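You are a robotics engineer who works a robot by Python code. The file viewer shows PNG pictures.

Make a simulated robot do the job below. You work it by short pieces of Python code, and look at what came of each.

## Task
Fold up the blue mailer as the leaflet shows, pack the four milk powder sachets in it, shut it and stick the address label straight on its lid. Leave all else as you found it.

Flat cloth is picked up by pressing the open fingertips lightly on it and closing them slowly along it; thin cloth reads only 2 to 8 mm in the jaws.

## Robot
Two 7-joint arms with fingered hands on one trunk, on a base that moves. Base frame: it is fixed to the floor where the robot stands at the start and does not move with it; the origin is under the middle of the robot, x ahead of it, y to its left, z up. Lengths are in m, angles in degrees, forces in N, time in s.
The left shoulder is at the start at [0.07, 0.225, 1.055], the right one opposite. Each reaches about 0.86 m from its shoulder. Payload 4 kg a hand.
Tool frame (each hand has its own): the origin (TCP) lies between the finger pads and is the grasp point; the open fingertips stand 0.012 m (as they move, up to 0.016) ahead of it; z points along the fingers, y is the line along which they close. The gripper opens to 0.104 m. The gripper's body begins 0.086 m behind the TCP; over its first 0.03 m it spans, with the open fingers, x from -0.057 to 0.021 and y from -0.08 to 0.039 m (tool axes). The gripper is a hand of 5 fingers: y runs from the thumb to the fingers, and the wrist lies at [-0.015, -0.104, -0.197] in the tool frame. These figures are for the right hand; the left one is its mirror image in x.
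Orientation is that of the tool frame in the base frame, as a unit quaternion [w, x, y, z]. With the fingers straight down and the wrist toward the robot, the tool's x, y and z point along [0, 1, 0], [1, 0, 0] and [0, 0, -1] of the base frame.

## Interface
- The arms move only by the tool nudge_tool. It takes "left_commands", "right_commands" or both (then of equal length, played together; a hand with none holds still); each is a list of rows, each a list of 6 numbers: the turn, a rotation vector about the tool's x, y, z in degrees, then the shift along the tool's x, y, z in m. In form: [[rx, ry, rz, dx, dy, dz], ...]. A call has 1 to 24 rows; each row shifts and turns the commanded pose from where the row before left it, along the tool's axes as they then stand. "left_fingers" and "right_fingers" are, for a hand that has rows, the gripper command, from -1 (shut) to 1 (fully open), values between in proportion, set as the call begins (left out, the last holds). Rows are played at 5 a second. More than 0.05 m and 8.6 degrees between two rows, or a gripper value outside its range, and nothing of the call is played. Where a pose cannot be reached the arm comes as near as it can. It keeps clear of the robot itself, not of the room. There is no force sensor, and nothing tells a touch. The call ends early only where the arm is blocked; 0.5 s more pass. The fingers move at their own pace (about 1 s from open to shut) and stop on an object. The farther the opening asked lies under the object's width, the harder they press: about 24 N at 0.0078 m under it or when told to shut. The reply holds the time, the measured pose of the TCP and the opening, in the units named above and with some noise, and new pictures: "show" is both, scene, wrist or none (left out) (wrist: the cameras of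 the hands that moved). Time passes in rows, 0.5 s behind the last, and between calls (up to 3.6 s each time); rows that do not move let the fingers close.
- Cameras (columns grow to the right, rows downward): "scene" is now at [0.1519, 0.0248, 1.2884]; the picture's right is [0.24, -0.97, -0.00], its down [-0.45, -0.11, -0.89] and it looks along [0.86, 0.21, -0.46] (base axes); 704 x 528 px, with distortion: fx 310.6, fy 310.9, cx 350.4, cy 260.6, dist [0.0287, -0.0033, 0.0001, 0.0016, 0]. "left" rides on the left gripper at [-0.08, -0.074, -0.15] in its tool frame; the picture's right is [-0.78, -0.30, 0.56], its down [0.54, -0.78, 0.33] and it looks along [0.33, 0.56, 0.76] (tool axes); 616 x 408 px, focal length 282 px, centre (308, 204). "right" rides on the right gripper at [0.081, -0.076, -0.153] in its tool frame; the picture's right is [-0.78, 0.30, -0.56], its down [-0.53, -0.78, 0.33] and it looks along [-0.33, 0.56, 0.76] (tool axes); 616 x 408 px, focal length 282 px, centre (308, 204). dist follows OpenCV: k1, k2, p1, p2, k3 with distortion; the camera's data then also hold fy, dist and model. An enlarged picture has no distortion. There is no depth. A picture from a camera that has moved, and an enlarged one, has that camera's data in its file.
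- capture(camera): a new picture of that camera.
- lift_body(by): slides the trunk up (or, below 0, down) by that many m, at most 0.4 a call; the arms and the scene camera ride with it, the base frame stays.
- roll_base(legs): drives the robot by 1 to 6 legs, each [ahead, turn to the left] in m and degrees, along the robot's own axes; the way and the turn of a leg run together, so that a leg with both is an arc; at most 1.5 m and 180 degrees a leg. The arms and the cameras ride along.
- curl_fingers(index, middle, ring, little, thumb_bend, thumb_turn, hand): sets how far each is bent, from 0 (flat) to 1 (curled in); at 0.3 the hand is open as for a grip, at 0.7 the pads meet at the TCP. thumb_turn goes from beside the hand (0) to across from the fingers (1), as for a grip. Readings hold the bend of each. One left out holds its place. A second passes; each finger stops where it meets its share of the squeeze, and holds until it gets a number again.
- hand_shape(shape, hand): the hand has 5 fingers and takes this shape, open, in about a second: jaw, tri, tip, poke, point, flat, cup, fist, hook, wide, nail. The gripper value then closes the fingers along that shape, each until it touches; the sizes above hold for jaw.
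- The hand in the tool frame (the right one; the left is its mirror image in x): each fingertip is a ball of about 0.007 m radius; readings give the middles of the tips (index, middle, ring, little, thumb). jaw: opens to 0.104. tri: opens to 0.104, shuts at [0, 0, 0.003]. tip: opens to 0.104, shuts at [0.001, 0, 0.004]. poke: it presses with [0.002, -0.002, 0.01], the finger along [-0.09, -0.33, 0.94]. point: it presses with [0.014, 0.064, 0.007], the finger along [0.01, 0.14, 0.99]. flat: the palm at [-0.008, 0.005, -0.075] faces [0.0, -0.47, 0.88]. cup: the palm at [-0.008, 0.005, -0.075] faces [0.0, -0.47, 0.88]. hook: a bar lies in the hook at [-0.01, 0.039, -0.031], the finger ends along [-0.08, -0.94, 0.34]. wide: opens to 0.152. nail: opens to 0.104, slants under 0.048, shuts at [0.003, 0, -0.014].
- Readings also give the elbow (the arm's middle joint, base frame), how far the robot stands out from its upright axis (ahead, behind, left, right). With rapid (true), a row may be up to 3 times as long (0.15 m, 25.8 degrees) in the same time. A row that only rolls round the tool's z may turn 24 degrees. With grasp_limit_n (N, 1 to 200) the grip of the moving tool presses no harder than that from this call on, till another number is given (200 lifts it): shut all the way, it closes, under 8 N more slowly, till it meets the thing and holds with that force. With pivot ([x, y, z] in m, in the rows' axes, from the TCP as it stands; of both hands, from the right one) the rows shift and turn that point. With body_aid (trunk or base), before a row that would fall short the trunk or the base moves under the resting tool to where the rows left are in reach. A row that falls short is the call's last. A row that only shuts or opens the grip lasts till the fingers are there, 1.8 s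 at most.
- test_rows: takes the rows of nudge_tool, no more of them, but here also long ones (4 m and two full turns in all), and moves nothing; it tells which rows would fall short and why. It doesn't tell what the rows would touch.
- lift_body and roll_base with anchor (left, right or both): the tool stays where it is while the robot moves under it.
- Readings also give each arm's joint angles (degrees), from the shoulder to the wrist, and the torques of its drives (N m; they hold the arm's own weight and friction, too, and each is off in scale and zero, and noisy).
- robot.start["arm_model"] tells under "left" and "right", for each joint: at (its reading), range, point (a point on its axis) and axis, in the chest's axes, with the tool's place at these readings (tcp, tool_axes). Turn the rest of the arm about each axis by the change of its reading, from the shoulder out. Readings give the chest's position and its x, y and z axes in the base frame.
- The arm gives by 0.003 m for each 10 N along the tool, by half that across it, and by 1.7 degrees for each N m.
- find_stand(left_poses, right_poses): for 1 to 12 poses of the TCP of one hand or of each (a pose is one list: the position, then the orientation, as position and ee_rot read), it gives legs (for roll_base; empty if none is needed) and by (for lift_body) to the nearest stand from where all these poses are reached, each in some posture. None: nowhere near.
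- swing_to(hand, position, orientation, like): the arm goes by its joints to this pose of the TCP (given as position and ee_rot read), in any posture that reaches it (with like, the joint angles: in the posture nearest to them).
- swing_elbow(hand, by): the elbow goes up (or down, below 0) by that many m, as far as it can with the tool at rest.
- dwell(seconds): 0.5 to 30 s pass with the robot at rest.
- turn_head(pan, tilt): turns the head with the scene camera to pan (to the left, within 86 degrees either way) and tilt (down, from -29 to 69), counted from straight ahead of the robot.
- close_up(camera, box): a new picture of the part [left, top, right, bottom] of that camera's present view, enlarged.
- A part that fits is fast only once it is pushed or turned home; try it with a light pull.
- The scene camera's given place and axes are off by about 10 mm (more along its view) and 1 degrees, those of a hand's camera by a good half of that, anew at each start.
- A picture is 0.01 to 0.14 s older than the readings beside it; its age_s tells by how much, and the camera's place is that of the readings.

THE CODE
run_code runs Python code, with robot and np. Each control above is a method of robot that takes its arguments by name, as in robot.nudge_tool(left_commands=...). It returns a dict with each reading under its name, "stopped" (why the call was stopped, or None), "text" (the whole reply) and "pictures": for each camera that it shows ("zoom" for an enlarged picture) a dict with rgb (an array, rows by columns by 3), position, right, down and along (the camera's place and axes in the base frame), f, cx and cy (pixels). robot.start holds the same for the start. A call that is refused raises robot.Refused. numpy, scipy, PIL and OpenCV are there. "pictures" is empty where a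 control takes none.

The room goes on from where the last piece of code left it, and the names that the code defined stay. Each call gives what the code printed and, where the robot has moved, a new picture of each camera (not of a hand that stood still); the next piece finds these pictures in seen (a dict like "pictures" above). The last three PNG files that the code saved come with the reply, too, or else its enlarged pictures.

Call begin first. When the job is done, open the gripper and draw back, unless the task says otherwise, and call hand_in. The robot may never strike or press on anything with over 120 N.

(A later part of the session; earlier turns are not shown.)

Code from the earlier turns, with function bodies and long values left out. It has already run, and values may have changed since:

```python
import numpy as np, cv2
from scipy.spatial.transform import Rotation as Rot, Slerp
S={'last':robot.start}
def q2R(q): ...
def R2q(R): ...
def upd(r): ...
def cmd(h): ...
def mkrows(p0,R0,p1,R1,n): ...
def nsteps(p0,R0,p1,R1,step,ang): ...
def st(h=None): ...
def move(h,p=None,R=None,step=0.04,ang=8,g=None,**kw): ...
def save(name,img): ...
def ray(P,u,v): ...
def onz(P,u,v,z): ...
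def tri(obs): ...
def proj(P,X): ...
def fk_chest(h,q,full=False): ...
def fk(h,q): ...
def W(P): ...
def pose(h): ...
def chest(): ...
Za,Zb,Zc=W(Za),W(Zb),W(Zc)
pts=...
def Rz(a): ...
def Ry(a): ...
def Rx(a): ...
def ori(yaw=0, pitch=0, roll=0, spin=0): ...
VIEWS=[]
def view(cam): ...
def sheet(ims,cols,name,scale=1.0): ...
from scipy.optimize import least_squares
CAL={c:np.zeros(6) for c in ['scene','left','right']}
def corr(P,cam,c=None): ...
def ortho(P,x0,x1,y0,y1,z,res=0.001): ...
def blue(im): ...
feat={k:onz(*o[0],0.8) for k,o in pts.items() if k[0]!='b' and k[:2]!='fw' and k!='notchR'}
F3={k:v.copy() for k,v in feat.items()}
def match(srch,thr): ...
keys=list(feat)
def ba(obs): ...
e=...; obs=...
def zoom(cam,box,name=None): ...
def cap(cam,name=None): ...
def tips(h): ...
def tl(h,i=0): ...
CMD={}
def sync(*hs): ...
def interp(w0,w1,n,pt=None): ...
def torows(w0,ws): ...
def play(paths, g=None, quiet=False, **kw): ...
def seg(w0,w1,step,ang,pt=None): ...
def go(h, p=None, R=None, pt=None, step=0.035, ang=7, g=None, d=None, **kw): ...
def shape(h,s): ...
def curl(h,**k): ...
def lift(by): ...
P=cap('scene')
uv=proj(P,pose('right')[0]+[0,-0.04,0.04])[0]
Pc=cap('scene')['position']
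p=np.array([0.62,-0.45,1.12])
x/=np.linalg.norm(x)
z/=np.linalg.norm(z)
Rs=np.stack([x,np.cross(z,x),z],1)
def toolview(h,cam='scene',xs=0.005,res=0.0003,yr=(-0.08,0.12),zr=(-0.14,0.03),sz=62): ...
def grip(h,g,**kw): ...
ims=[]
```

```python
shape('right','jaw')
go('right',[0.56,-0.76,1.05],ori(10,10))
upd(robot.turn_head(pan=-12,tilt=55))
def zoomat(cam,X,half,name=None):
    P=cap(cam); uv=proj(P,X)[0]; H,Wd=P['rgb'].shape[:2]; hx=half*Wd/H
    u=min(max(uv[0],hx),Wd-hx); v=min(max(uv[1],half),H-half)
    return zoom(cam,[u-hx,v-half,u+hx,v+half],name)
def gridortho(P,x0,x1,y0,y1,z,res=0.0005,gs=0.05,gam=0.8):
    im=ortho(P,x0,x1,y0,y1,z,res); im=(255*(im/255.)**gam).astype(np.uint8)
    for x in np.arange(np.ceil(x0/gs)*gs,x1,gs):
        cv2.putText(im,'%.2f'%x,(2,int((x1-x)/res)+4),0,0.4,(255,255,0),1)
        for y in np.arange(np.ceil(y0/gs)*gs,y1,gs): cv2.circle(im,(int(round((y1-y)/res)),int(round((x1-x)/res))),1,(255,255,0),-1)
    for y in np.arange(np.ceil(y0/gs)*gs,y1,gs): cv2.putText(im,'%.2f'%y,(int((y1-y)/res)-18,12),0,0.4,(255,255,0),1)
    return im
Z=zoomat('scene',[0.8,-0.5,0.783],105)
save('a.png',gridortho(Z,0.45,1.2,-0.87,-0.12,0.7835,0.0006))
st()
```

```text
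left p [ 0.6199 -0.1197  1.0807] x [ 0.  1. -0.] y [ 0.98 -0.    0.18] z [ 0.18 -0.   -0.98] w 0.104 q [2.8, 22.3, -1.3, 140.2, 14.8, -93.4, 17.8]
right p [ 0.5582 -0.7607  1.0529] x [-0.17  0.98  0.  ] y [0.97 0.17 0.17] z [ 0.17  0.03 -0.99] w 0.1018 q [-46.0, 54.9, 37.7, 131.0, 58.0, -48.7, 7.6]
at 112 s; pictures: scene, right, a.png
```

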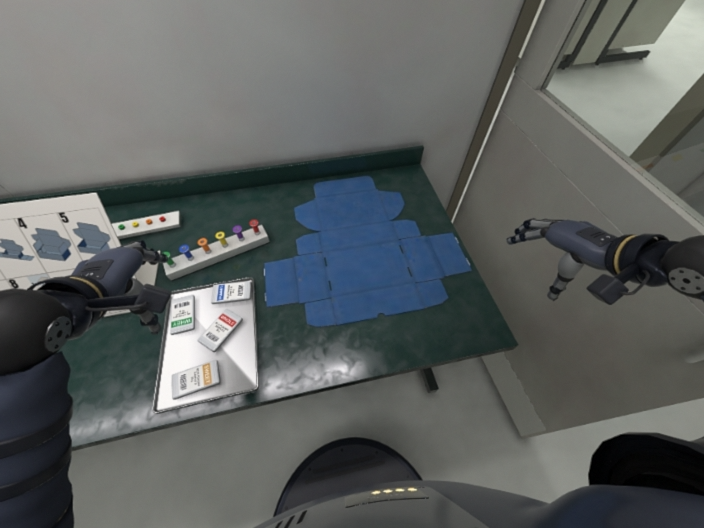

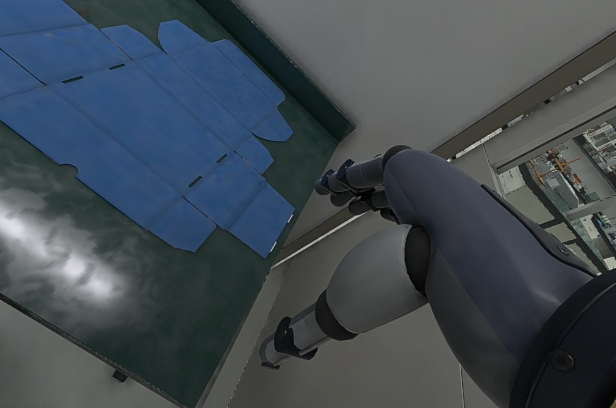

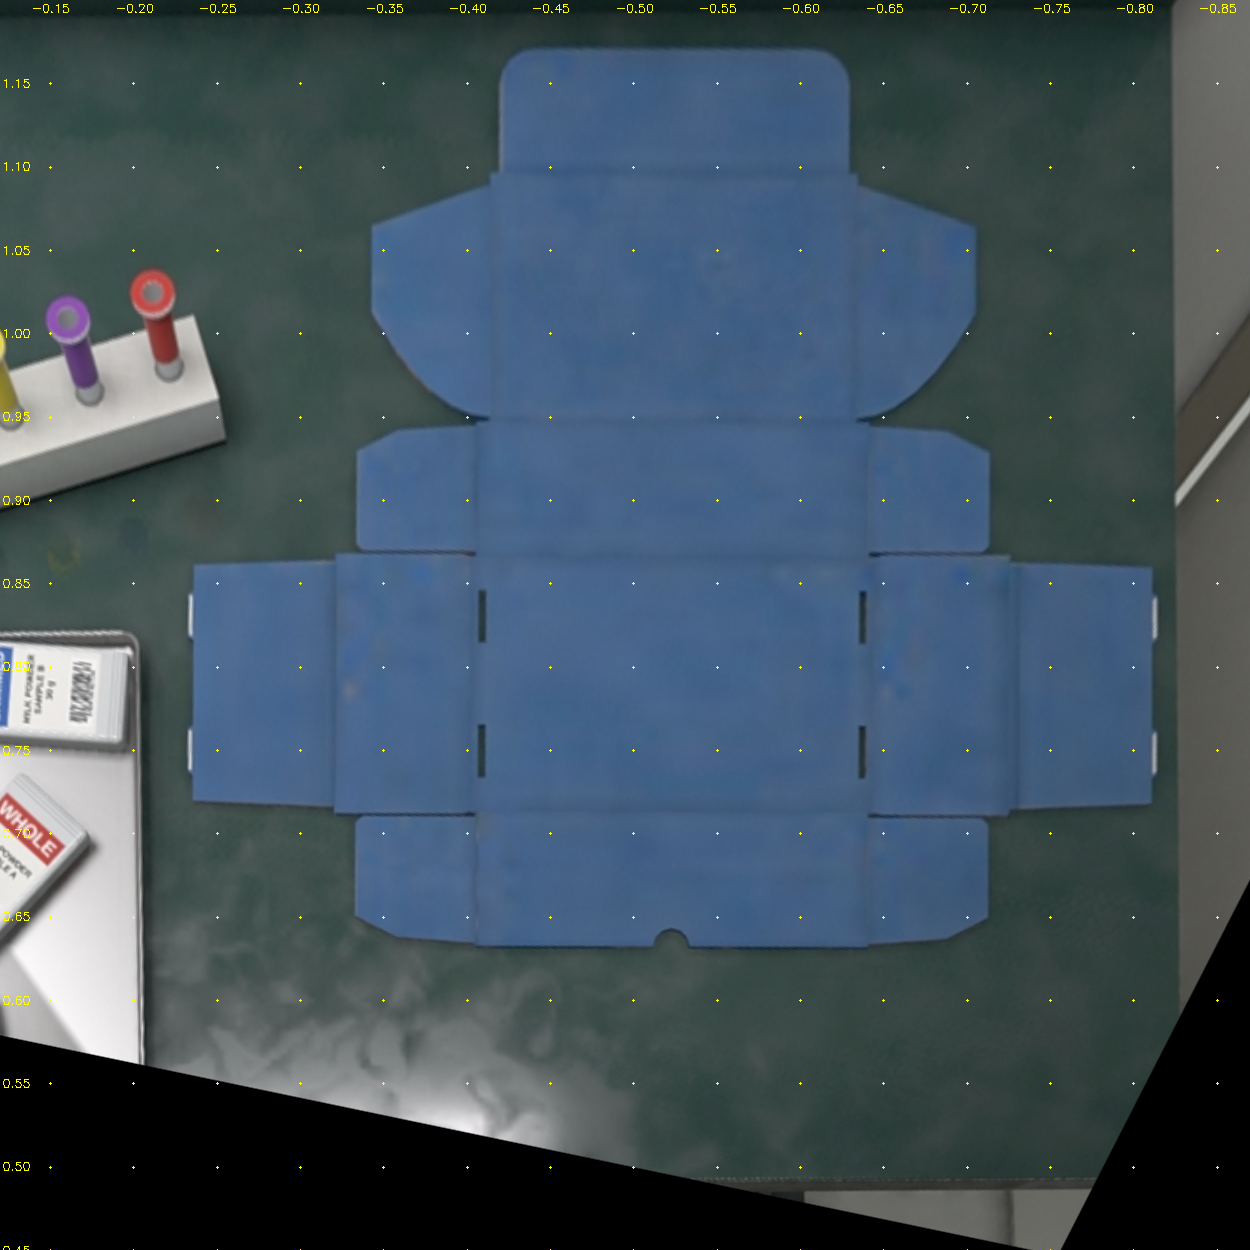

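```python
r=upd(robot.roll_base(legs=[[0.07,0]])); sync(); print(chest()[0],r['robot x, y, heading'])
lift(-0.04)
def test(h,ws):
    rows=[];w0=CMD[h]
    rows=torows(w0,ws)
    r=robot.test_rows(**{h+'_commands':rows}); return r['text']
print(test('left',[(np.array([0.79,-0.47,0.90]),ori(-70)),(np.array([0.79,-0.47,0.79]),ori(-70))]))
go('left',[0.79,-0.47,0.90],ori(-70)); go('left',[0.79,-0.47,0.81]); st('left')
def probe(h,d,n,stopdef=0.0012,idx=None,verbose=True):
    robot.dwell(seconds=0.5); upd(robot.dwell(seconds=0.5)); d=np.array(d,float); u=d/np.linalg.norm(d)
    loc0=np.array(S['last'][h+'_fingertips']); e0=CMD[h][0]+loc0@CMD[h][1].T-tips(h)
    for i in range(n):
        go(h,d=d,quiet=True); T=tips(h); lag=(CMD[h][0]+loc0@CMD[h][1].T-T-e0)@u
        if verbose: print(i,'cmd',CMD[h][0],'tipz',T[:,2],'lag',lag*1000,'tq',S['last'][h+'_joint torques'][:4])
        if (lag.max() if idx is None else lag[idx])>stopdef: return True
    return False
probe('left',[0,0,-0.002],12,0.0025)
```

```text
[ 0.2435 -0.3638  1.3438] [0.3158, -0.3058, 12.1]
every row is in reach
left fingertips at the last pose, as now bent (base frame): [[0.897, -0.348, 0.786], [0.912, -0.34, 0.785], [0.927, -0.332, 0.789], [0.938, -0.321, 0.808], [0.84, -0.246, 0.787]]
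left p [ 0.7909 -0.4699  0.8095] x [ 0.94  0.34 -0.  ] y [ 0.34 -0.94 -0.  ] z [-0.  0. -1.] w 0.104 q [41.2, -1.4, -55.8, 54.0, 52.8, -50.6, -34.6]
0 cmd [ 0.79  -0.47   0.808] tipz [0.804  0.8041 0.8074 0.8264 0.8055] lag [-0.3 -0.3 -0.3 -0.3 -0.3] tq [9.34, -5.82, 3.89, 4.07]
1 cmd [ 0.79  -0.47   0.806] tipz [0.8011 0.8012 0.8045 0.8235 0.8026] lag [-1.2 -1.2 -1.2 -1.2 -1.2] tq [9.31, -5.8, 3.89, 4.14]
2 cmd [ 0.79  -0.47   0.804] tipz [0.8    0.8001 0.8034 0.8224 0.8015] lag [-0.3 -0.3 -0.3 -0.3 -0.3] tq [9.29, -5.8, 3.84, 4.09]
3 cmd [ 0.79  -0.47   0.802] tipz [0.7962 0.7964 0.7996 0.8186 0.7981] lag [-2.0362 -2.0609 -2.0876 -2.0964 -1.754 ] tq [9.38, -5.73, 4.15, 3.89]
4 cmd [ 0.79 -0.47  0.8 ] tipz [0.7938 0.794  0.7972 0.8162 0.7957] lag [-2.4362 -2.4609 -2.4876 -2.4964 -2.154 ] tq [9.37, -4.92, 4.11, 4.01]
5 cmd [ 0.79  -0.47   0.798] tipz [0.7938 0.794  0.7972 0.8162 0.7957] lag [-0.4362 -0.4609 -0.4876 -0.4964 -0.154 ] tq [9.73, -5.9, 3.91, 3.88]
6 cmd [ 0.79  -0.47   0.796] tipz [0.7921 0.7923 0.7956 0.8146 0.794 ] lag [-0.1153 -0.1077 -0.1011 -0.0849  0.114 ] tq [9.67, -5.05, 3.72, 3.72]
7 cmd [ 0.79  -0.47   0.794] tipz [0.7919 0.7921 0.7954 0.8144 0.7932] lag [1.6362 1.6609 1.6876 1.6962 1.354 ] tq [9.13, -5.48, 3.75, 3.25]
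8 cmd [ 0.79  -0.47   0.792] tipz [0.7911 0.7909 0.7947 0.8137 0.7918] lag [2.8087 2.4735 2.963  2.9885 1.9621] tq [8.1, -4.41, 3.14, 3.14]
at 124 s; pictures: scene, right, left
```

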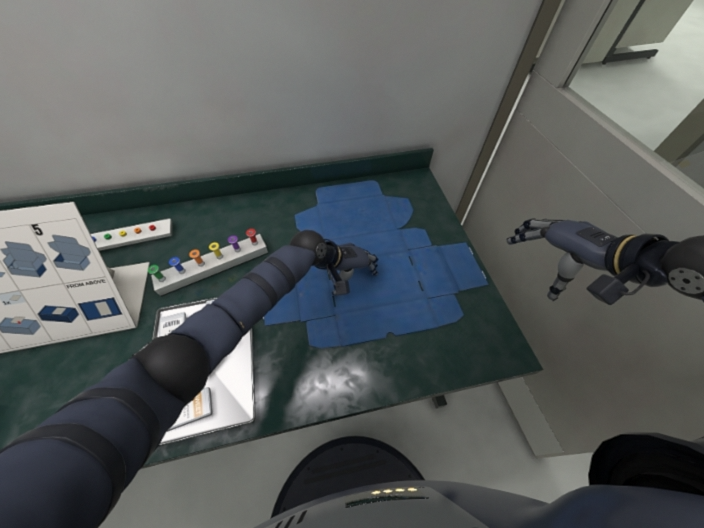

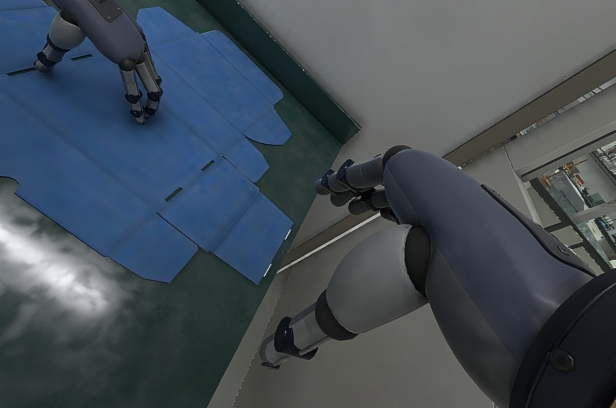

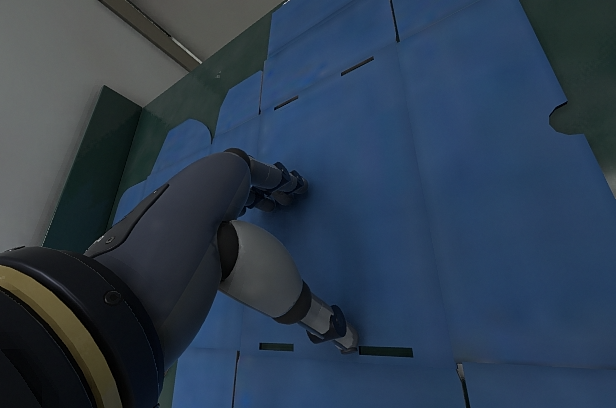

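```python
go('left',d=[0,0,-0.001],quiet=True)
go('left',d=[-0.11,-0.02,0],step=0.012); st('left'); print(tips('left'))
upd(robot.turn_head(pan=-15,tilt=60))
Z=zoomat('scene',[0.75,-0.54,0.783],125)
save('a.png',gridortho(Z,0.45,1.1,-0.87,-0.17,0.784,0.0007))
```

```text
off left [ 0.0017 -0.002   0.004 ]
left p [ 0.6817 -0.492   0.795 ] x [0.94 0.35 0.  ] y [ 0.35 -0.94  0.01] z [ 0.01 -0.01 -1.  ] w 0.1037 q [31.5, 5.7, -66.1, 76.6, 38.6, -49.2, -12.9]
[[ 0.6965 -0.5487  0.792 ]
 [ 0.7119 -0.5417  0.7919]
 [ 0.7288 -0.539   0.7957]
 [ 0.7404 -0.5298  0.8147]
 [ 0.6615 -0.4364  0.792 ]]
at 128 s; pictures: scene, left, a.png
```

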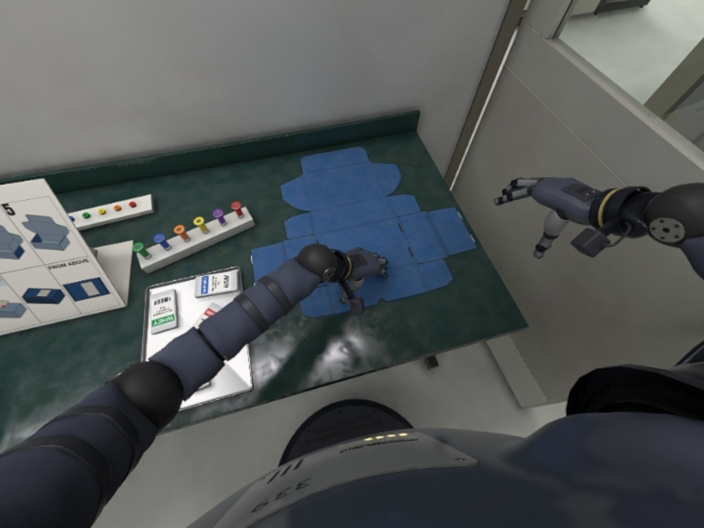

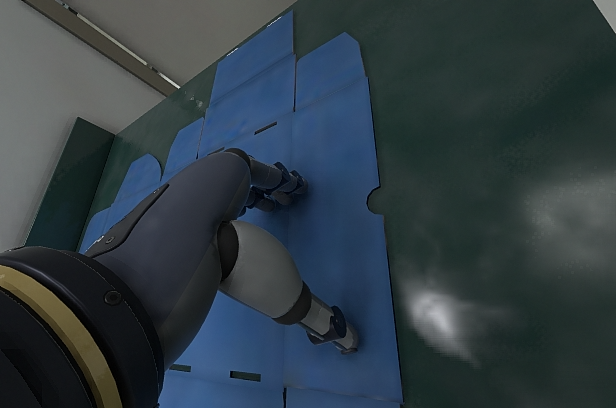

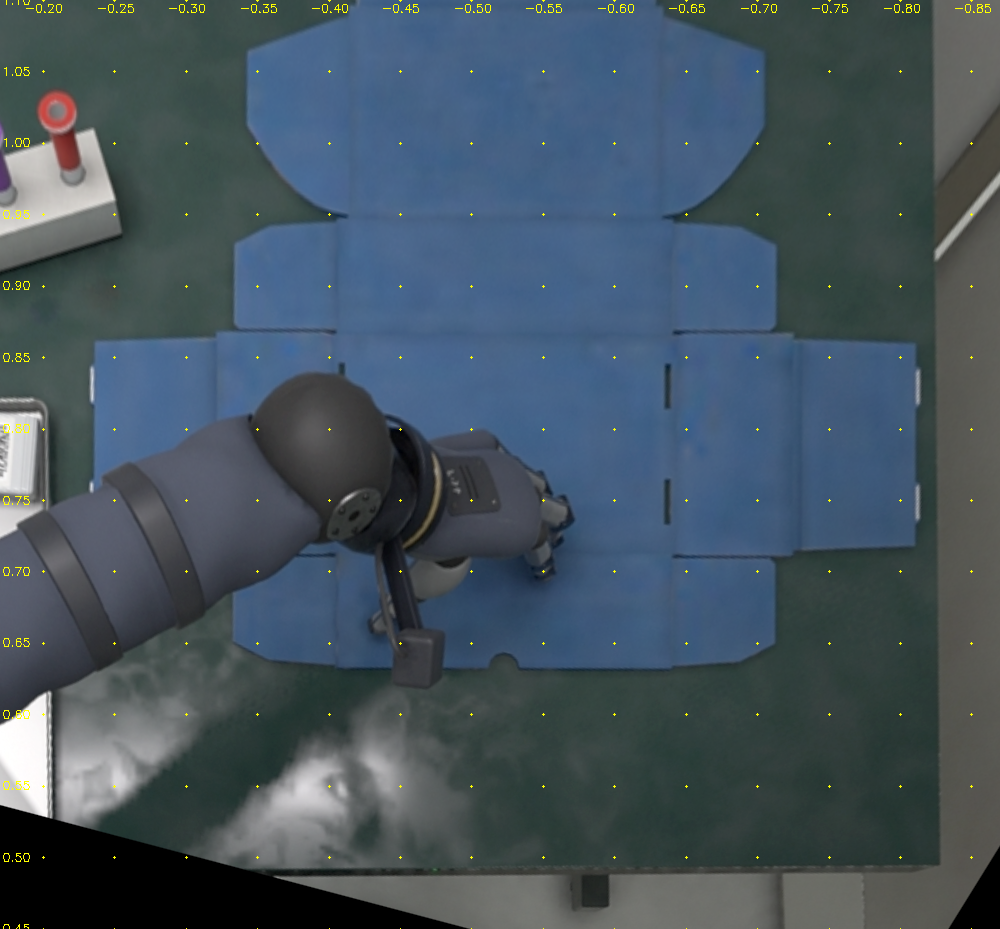

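```python
go('left',d=[0,0,0.04]); shape('left','flat'); curl('left',index=0.2,middle=0.17,ring=0.2,little=0.2); print(S['last']['left_fingertips'],S['last']['left_bend'])
R=ori(-45,8); print(np.array(S['last']['left_fingertips'])@R.T)
go('left',[0.81,-0.53,0.83],R,pt=tl('left',1)); print(tips('left'))
go('left',[0.81,-0.53,0.798],R,pt=tl('left',1))
probe('left',[0,0,-0.002],8,0.005); print(S['last']['left_fingertips'])
Z=zoomat('right',tips('left')[1],50,'a.png')
```

```text
[[-0.008, 0.0731, -0.0042], [0.011, 0.0827, -0.0022], [0.0289, 0.0739, -0.0044], [0.0487, 0.0599, -0.0215], [-0.0398, 0.0556, -0.0464]] [0.2, 0.16, 0.2, 0.23, 0.34, 0.11]
[[ 0.0451 -0.0564  0.0143]
 [ 0.0655 -0.0499  0.0137]
 [ 0.0717 -0.0309  0.0146]
 [ 0.0743 -0.0054  0.0296]
 [ 0.0062 -0.0625  0.0537]]
[[ 0.7896 -0.5366  0.83  ]
 [ 0.8088 -0.5291  0.8277]
 [ 0.8162 -0.511   0.8302]
 [ 0.8196 -0.4863  0.8465]
 [ 0.751  -0.5429  0.8696]]
0 cmd [ 0.7457 -0.4811  0.7838] tipz [0.7979 0.7957 0.7983 0.8144 0.8373] lag [1.2207 1.2652 1.3199 1.1793 1.1531] tq [7.19, -6.36, 3.2, 4.49]
1 cmd [ 0.7457 -0.4811  0.7818] tipz [0.7951 0.7928 0.7954 0.8115 0.8345] lag [0.3664 0.3698 0.4001 0.2365 0.3765] tq [6.9, -6.33, 3.07, 4.66]
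2 cmd [ 0.7457 -0.4811  0.7798] tipz [0.7938 0.7915 0.7941 0.811  0.8332] lag [1.0664 1.0698 1.1001 1.716  1.0765] tq [7.1, -6.3, 3.11, 4.63]
3 cmd [ 0.7457 -0.4811  0.7778] tipz [0.7909 0.7887 0.7912 0.808  0.8304] lag [0.2    0.2    0.2    0.7732 0.2   ] tq [7.42, -6.16, 3.08, 4.58]
4 cmd [ 0.7457 -0.4811  0.7758] tipz [0.79   0.7889 0.7903 0.8071 0.8294] lag [1.3253 2.4639 1.3277 1.8377 1.2213] tq [6.52, -4.82, 3.11, 4.45]
5 cmd [ 0.7457 -0.4811  0.7738] tipz [0.7894 0.7878 0.7897 0.8065 0.8286] lag [2.6729 3.311  2.7654 3.2695 2.4072] tq [5.68, -5.0, 2.55, 3.73]
6 cmd [ 0.7457 -0.4811  0.7718] tipz [0.7902 0.7874 0.7892 0.8059 0.828 ] lag [5.4969 4.9364 4.2937 4.6525 3.8596] tq [5.57, -3.82, 2.38, 3.29]
[[-0.008, 0.0754, -0.0051], [0.0112, 0.0819, -0.0013], [0.0289, 0.0739, -0.0044], [0.0483, 0.0625, -0.023], [-0.0398, 0.0556, -0.0464]]
at 138 s; pictures: scene, left, a.png
```

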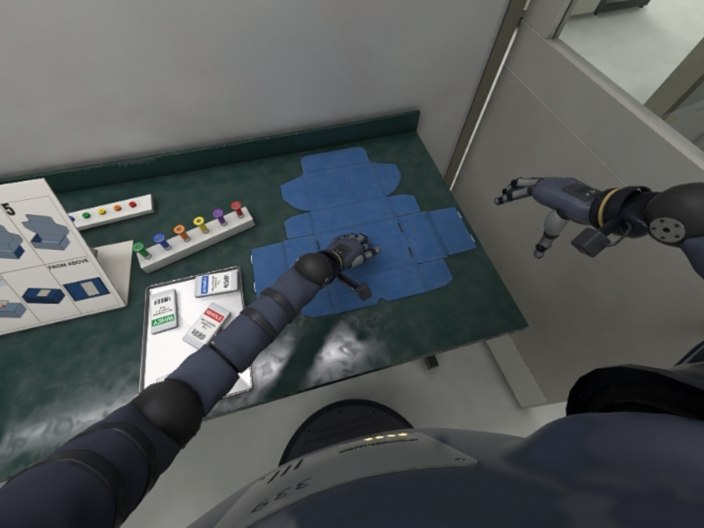

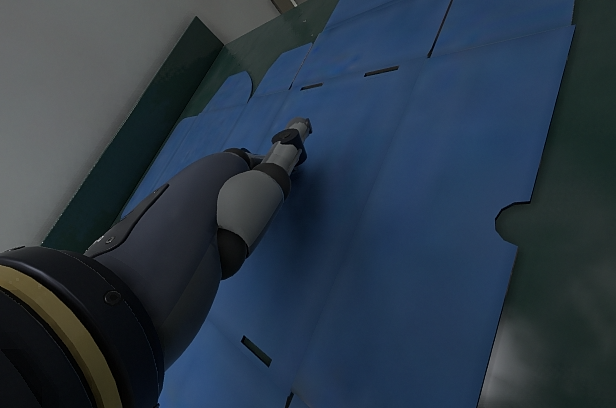

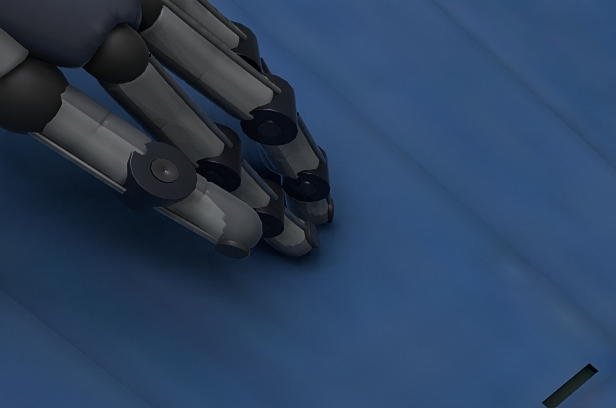

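```python
ZT=0.780; ZC=0.782
go('left',d=[0,0,0.001],quiet=True)
go('left',d=[-0.04,-0.007,0],step=0.008,quiet=True); print(tips('left'),S['last']['left_joint torques'])
Z=zoomat('scene',[0.75,-0.54,0.783],125)
save('a.png',gridortho(Z,0.45,1.1,-0.87,-0.17,ZC,0.001))
```

```text
[[ 0.7532 -0.5486  0.7912]
 [ 0.7766 -0.5375  0.7888]
 [ 0.7793 -0.5217  0.7904]
 [ 0.7831 -0.498   0.8071]
 [ 0.7137 -0.5531  0.8294]] [4.25, -3.74, 1.51, 3.25, 0.02, -0.02, 0.12]
at 141 s; pictures: scene, left, a.png
```

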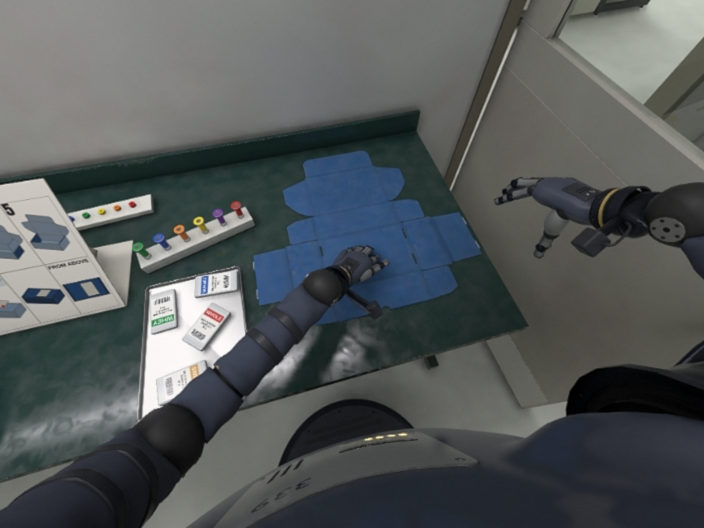

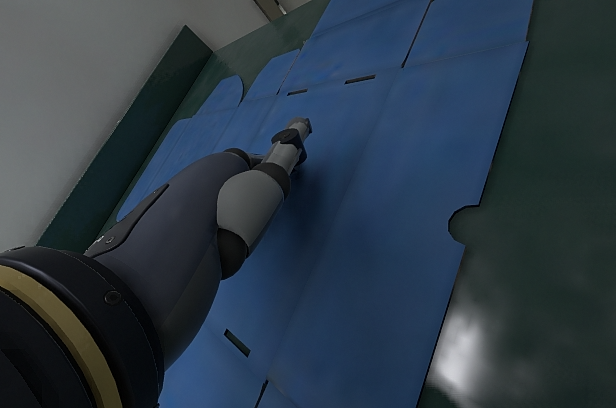

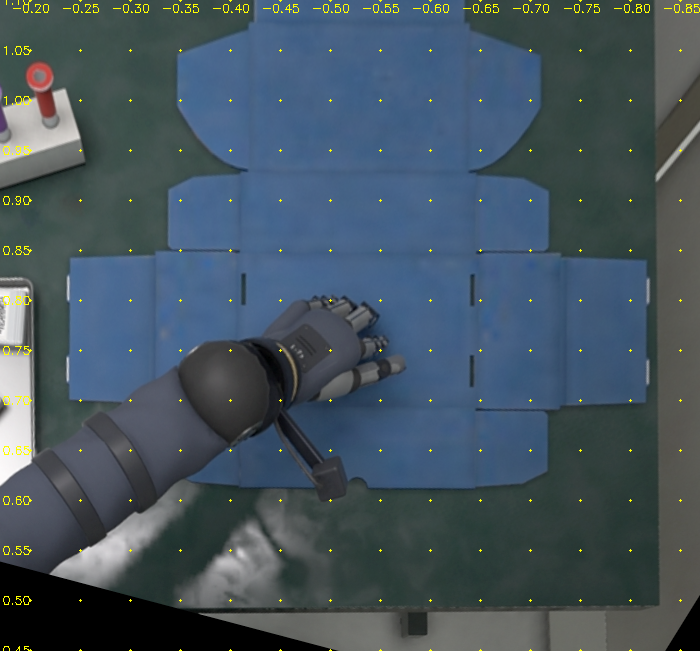

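```python
go('left',d=[-0.105,-0.02,0],step=0.01,quiet=True); print(tips('left'))
Z=zoomat('scene',[0.70,-0.54,0.783],135)
save('a.png',gridortho(Z,0.45,1.1,-0.87,-0.17,ZC,0.0007))
```

```text
[[ 0.6469 -0.5637  0.7899]
 [ 0.6662 -0.5568  0.7885]
 [ 0.674  -0.5391  0.7915]
 [ 0.6777 -0.5155  0.8083]
 [ 0.6082 -0.5707  0.8303]]
at 143 s; pictures: scene, left, a.png
```

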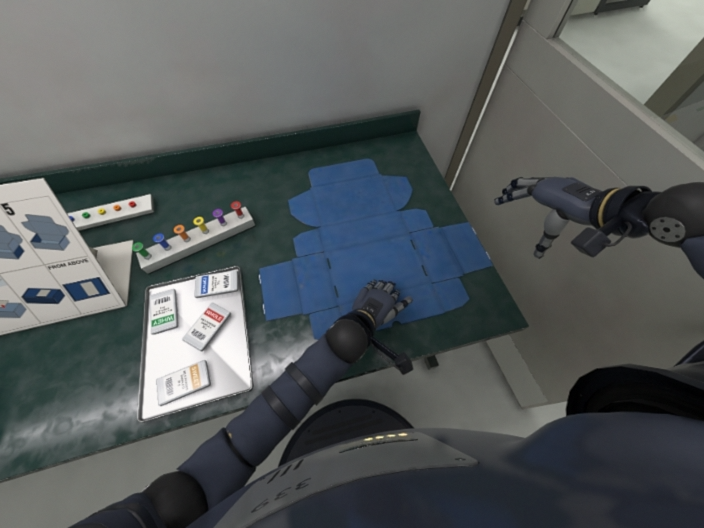

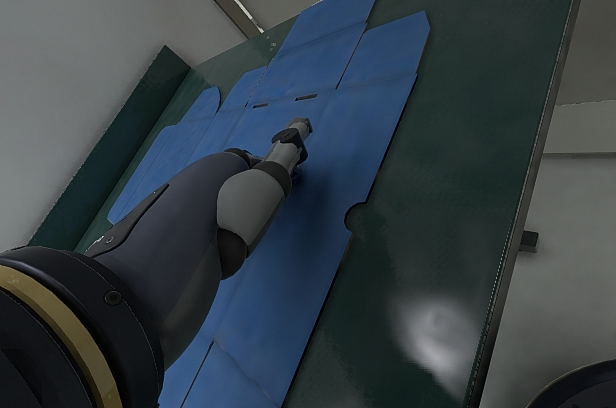

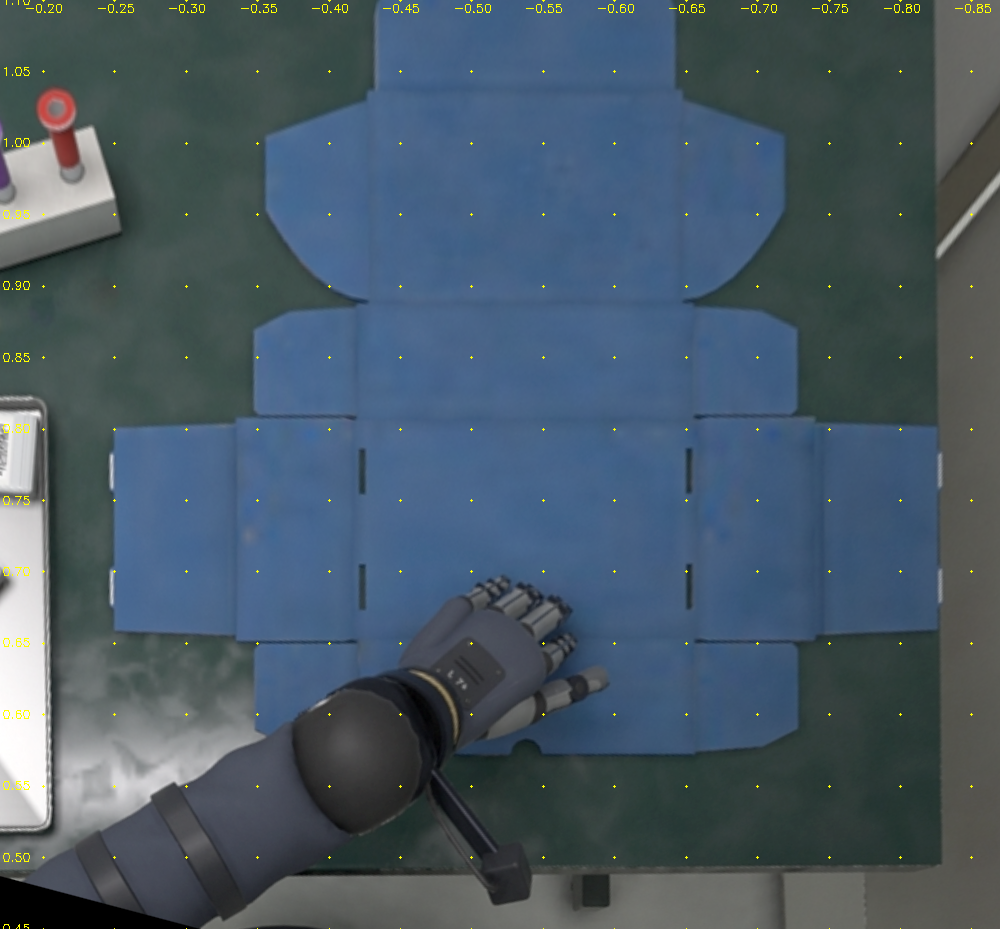

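```python
go('left',d=[0,0,0.03]); R=ori(-75,8)
go('left',[0.775,-0.50,0.82],R,pt=tl('left',1)); go('left',[0.775,-0.50,0.7845],R,pt=tl('left',1),step=0.012,quiet=True); print(tips('left'))
shape('right','nail'); grip('right',-0.3); curl('right',index=1.0); print(S['last']['right_fingertips'],S['last']['right_bend'])
TH=tl('right',4)
print(test('right',[(np.array([0.58,-0.61,0.90]),ori(10)),(np.array([0.58,-0.61,0.775]),ori(10))]))
go('right',[0.553,-0.61,0.90],ori(10),pt=TH); go('right',[0.553,-0.61,0.798],ori(10),pt=TH); st('right')
probe('right',[0,0,-0.0015],10,0.002,idx=4)
Z=zoomat('left',tips('right')[4],40,'a.png')
```

```text
[[ 0.7572 -0.498   0.7889]
 [ 0.7755 -0.5014  0.7883]
 [ 0.7911 -0.4884  0.7891]
 [ 0.8061 -0.4698  0.8058]
 [ 0.7184 -0.4827  0.8278]]
[[0.0062, -0.0033, -0.0315], [-0.0084, -0.0034, -0.0467], [-0.0256, -0.0061, -0.055], [-0.036, -0.0091, -0.0616], [0.0023, -0.0263, -0.0149]] [0.85, 0.93, 0.95, 0.96, 0.46, 1.0]
every row is in reach
right fingertips at the last pose, as now bent (base frame): [[0.688, -0.472, 0.807], [0.693, -0.486, 0.821], [0.697, -0.502, 0.829], [0.7, -0.513, 0.836], [0.669, -0.484, 0.789]]
right p [ 0.5778 -0.6092  0.7831] x [-0.17  0.99 -0.  ] y [0.99 0.17 0.  ] z [ 0. -0. -1.] w 0.0331 q [-27.7, 32.5, -13.4, 117.5, 8.1, -45.8, 21.3]
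0 cmd [ 0.5793 -0.6077  0.7816] tipz [0.8404 0.8282 0.8366 0.8433 0.7964] lag [-0.5 -0.5 -0.5 -0.5 -0.5] tq [1.71, 6.22, 2.03, 7.17]
1 cmd [ 0.5793 -0.6077  0.7801] tipz [0.8389 0.8267 0.8351 0.8418 0.7949] lag [-0.5 -0.5 -0.5 -0.5 -0.5] tq [1.52, 7.12, 2.15, 7.24]
2 cmd [ 0.5793 -0.6077  0.7786] tipz [0.8366 0.8244 0.8328 0.8395 0.7926] lag [-1.3 -1.3 -1.3 -1.3 -1.3] tq [1.22, 6.13, 1.89, 6.99]
3 cmd [ 0.5793 -0.6077  0.7771] tipz [0.8361 0.8239 0.8323 0.839  0.7921] lag [-0.3 -0.3 -0.3 -0.3 -0.3] tq [0.72, 6.57, 2.12, 7.46]
4 cmd [ 0.5793 -0.6077  0.7756] tipz [0.8336 0.8214 0.8298 0.8365 0.7896] lag [-1.3 -1.3 -1.3 -1.3 -1.3] tq [1.74, 6.22, 1.93, 7.2]
5 cmd [ 0.5793 -0.6077  0.7741] tipz [0.8315 0.8193 0.8277 0.8344 0.7875] lag [-1.9 -1.9 -1.9 -1.9 -1.9] tq [1.3, 6.26, 2.04, 7.45]
6 cmd [ 0.5793 -0.6077  0.7726] tipz [0.8318 0.8196 0.828  0.8347 0.7888] lag [-0.1    -0.1    -0.1    -0.1     0.9043] tq [0.35, 6.99, 1.59, 6.78]
7 cmd [ 0.5793 -0.6077  0.7711] tipz [0.8313 0.8191 0.8275 0.8342 0.7883] lag [0.9    0.9    0.9    0.9    1.9043] tq [0.62, 6.08, 1.34, 5.61]
8 cmd [ 0.5793 -0.6077  0.7696] tipz [0.8297 0.8175 0.8259 0.8326 0.7869] lag [0.8    0.8    0.8    0.8    2.0042] tq [0.3, 6.63, 0.86, 5.23]
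at 161 s; pictures: scene, right, left, a.png
```

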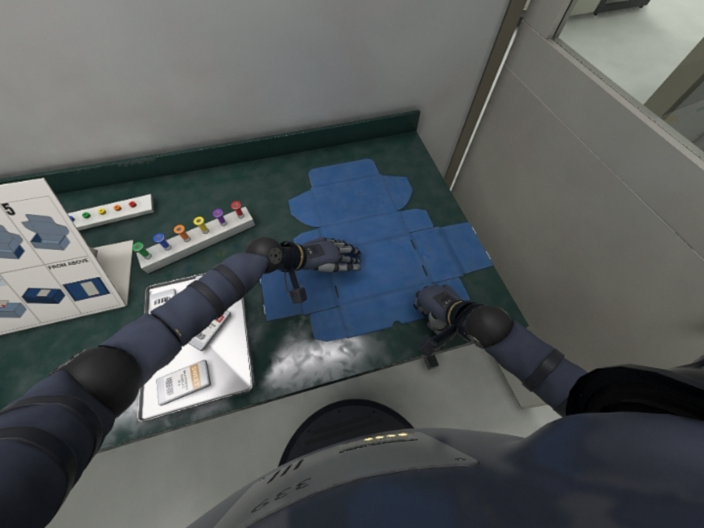

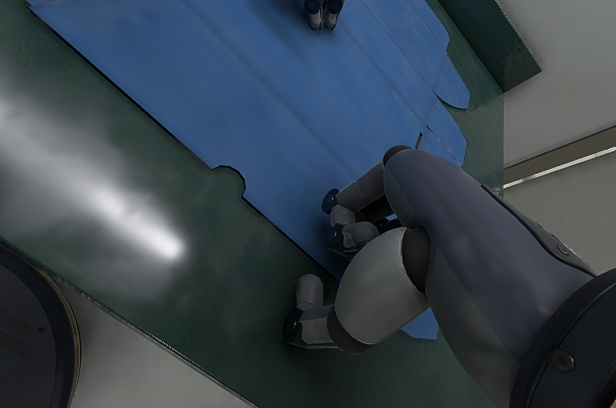

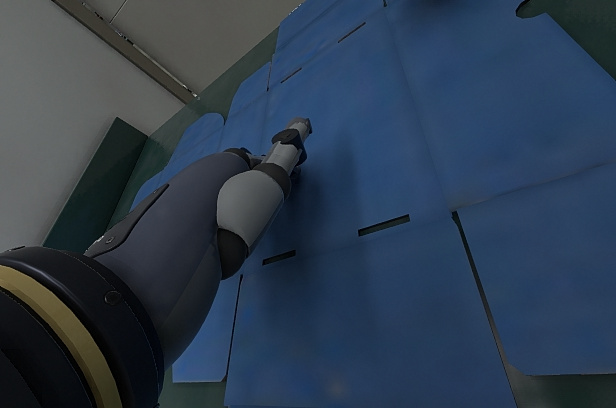

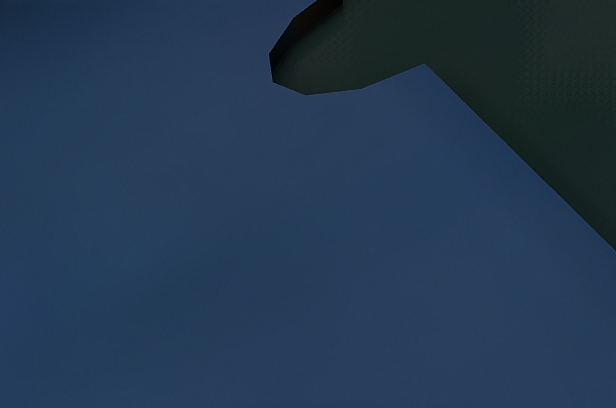

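```python
go('right',d=[0,0,0.0015],quiet=True)
ims=[]
for i in range(7):
    go('right',d=[0.003,0,0],quiet=True); print((CMD['right'][0]+CMD['right'][1]@TH),tips('right')[4],tl('right',4),S['last']['right_joint torques'][:4])
    if i in(2,4,5,6): ims.append(zoom('right',[250,235,370,315])['rgb'])
sheet(ims,2,'a.png')
```

```text
[ 0.556 -0.61   0.786] [ 0.5548 -0.6121  0.7876] [ 0.0007 -0.0263 -0.0151] [0.99, 6.39, 1.56, 6.24]
[ 0.559 -0.61   0.786] [ 0.5576 -0.6098  0.7877] [ 0.0022 -0.0262 -0.0155] [1.7, 6.0, 1.53, 5.54]
[ 0.562 -0.61   0.786] [ 0.5599 -0.6092  0.7878] [ 0.0022 -0.0262 -0.0155] [1.43, 6.84, 1.81, 5.59]
[ 0.565 -0.61   0.786] [ 0.563  -0.6094  0.7882] [ 0.0022 -0.0262 -0.0155] [1.88, 7.04, 2.01, 5.56]
[ 0.568 -0.61   0.786] [ 0.5656 -0.6096  0.788 ] [ 0.002  -0.0265 -0.015 ] [2.44, 6.92, 2.27, 5.59]
[ 0.571 -0.61   0.786] [ 0.568  -0.6101  0.7887] [ 0.002  -0.0265 -0.015 ] [3.33, 6.83, 2.23, 5.92]
[ 0.574 -0.61   0.786] [ 0.5717 -0.6103  0.7886] [ 0.002  -0.0265 -0.015 ] [3.07, 5.89, 1.81, 5.92]
at 167 s; pictures: scene, right, a.png
```

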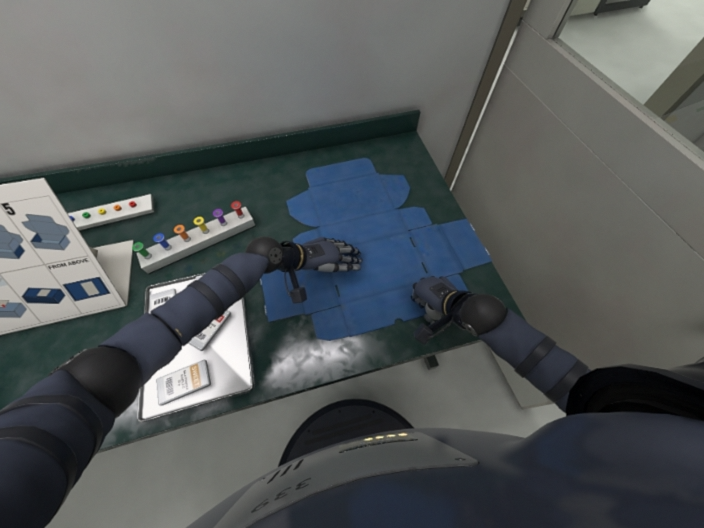

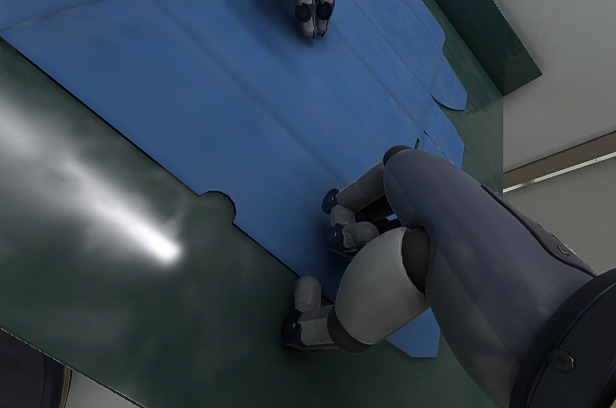

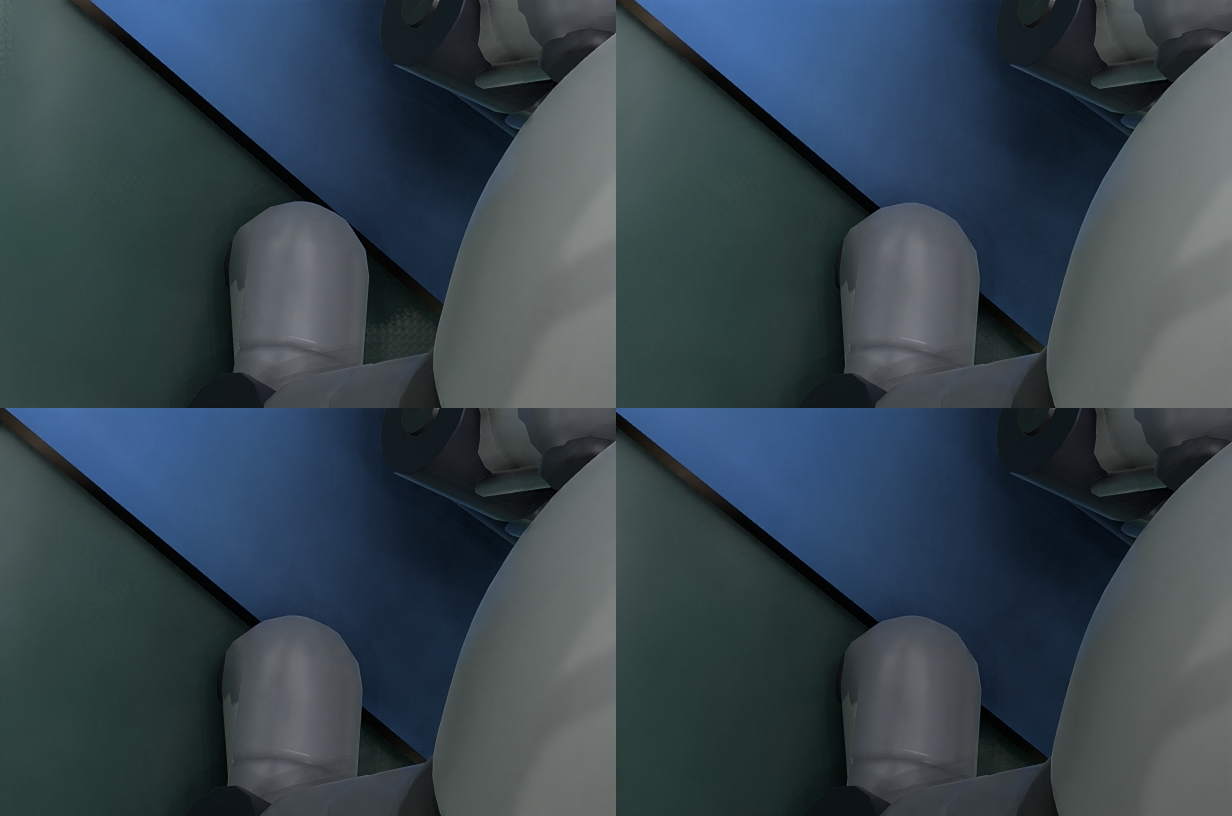

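```python
ims=[]
for d in [[0.0005,0,0.005],[0.001,0,0.006],[0.002,0,0.01]]:
    go('right',d=d,step=0.003,quiet=True); print(tips('right')[4],S['last']['right_joint torques'][:4]); ims.append(zoom('right',[130,150,400,330])['rgb'])
sheet(ims,2,'a.png')
```

```text
[ 0.5724 -0.61    0.7874] [3.25, 6.55, 2.55, 7.88]
[ 0.5741 -0.6091  0.796 ] [2.64, 7.27, 2.21, 7.32]
[ 0.576  -0.61    0.8046] [2.88, 7.34, 2.34, 7.17]
at 170 s; pictures: scene, right, a.png
```

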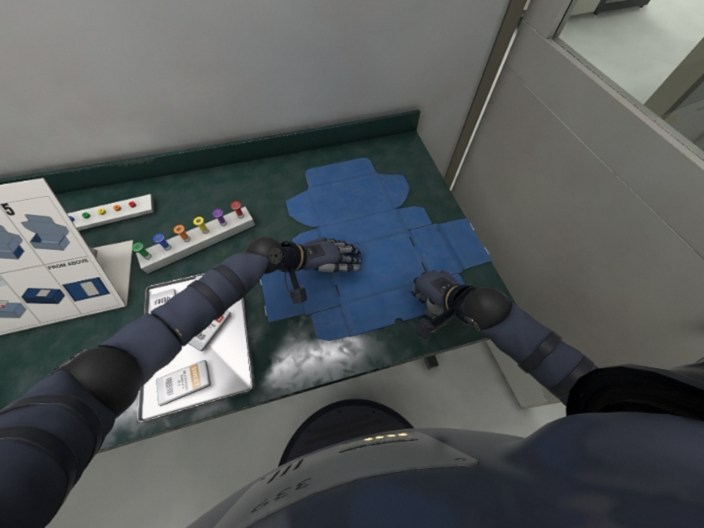

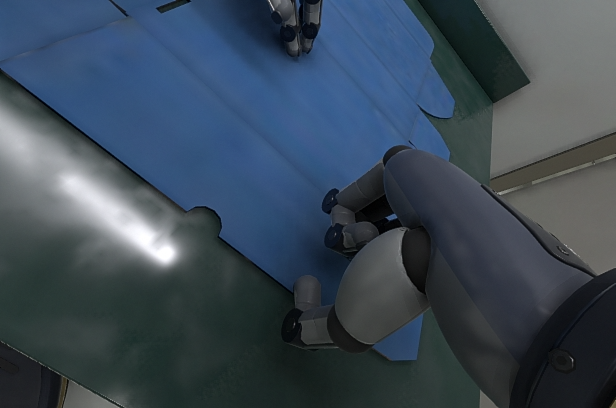

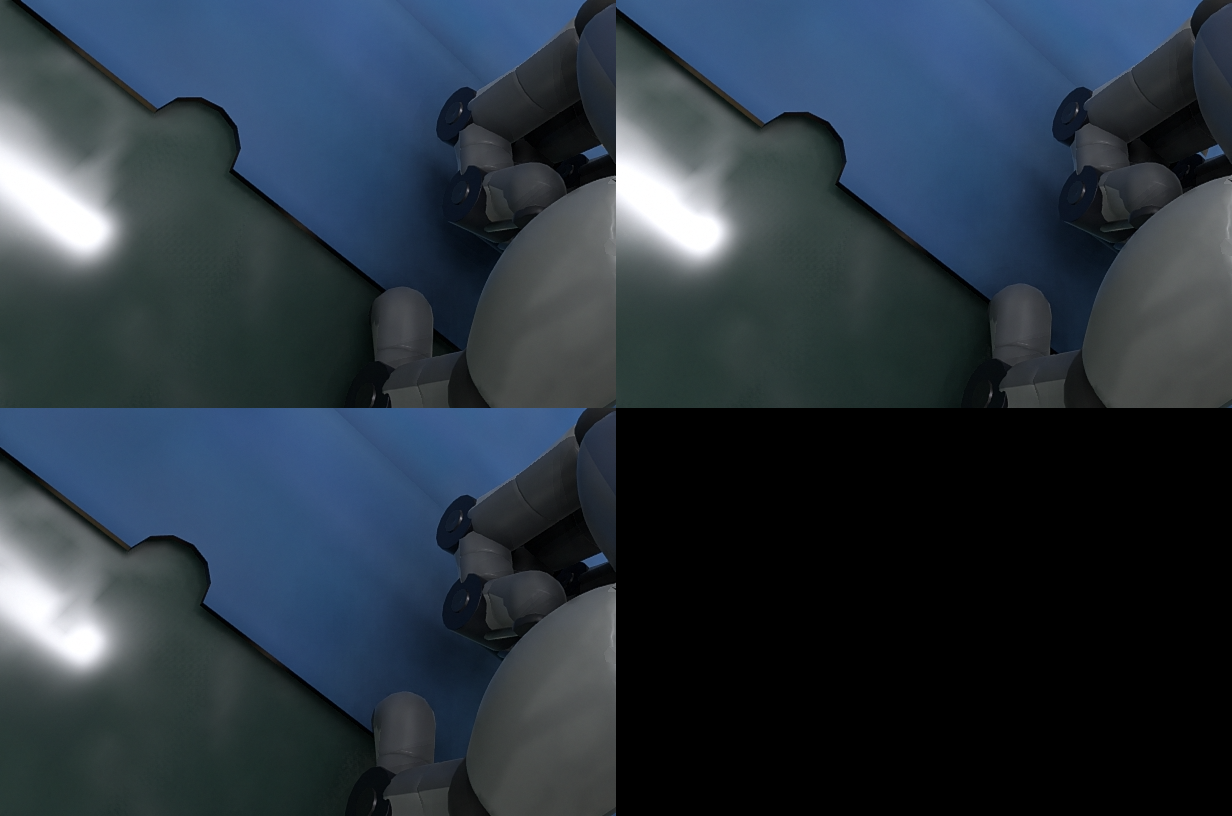

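```python
def go2(L=None,Rr=None,step=0.035,ang=7,g=None,**kw):
    # each: dict(p=,R=,pt=,d=)
    T={};n=1
    for h,a in (('left',L),('right',Rr)):
        if a is None: continue
        w0=CMD[h]; R=a.get('R',w0[1]); t=np.array(a.get('pt',np.zeros(3)),float)
        p=np.array(a['p'],float) if 'p' in a else w0[0]+w0[1]@t
        p=p+np.array(a.get('d',[0,0,0])); w1=(p-R@t,R); T[h]=(w0,w1,t); n=max(n,seg(w0,w1,step,ang,t))
    return play({h:interp(w0,w1,n,t) for h,(w0,w1,t) in T.items()},g=g,**kw)
go2(dict(d=[0,0,0.07]),dict(d=[0,0,0.06]))
shape('left','poke'); shape('right','poke'); PL=tl('left'); PR=tl('right'); print(PL,PR)
go2(dict(p=[0.825,-0.29,0.85],R=ori(-10),pt=PL),dict(p=[0.835,-0.78,0.85],R=ori(0),pt=PR)); st()
Z=zoomat('scene',[0.70,-0.54,0.783],135)
save('a.png',gridortho(Z,0.45,1.1,-0.87,-0.17,ZC,0.0007))
```

```text
[-0.0017  0.0007  0.0034] [0.0026 0.0043 0.0044]
left p [ 0.8254 -0.287   0.8529] x [0.17 0.98 0.  ] y [ 0.98 -0.17 -0.01] z [-0.01  0.   -1.  ] w 0.0 q [32.8, 19.4, -50.6, 85.6, 14.4, -64.2, 39.1]
right p [ 0.8303 -0.7827  0.8523] x [-0.  1.  0.] y [ 1.  0. -0.] z [-0.  0. -1.] w 0.0 q [18.9, 39.0, -13.6, 76.6, 39.8, -53.1, 2.2]
at 176 s; pictures: scene, right, left, a.png
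```

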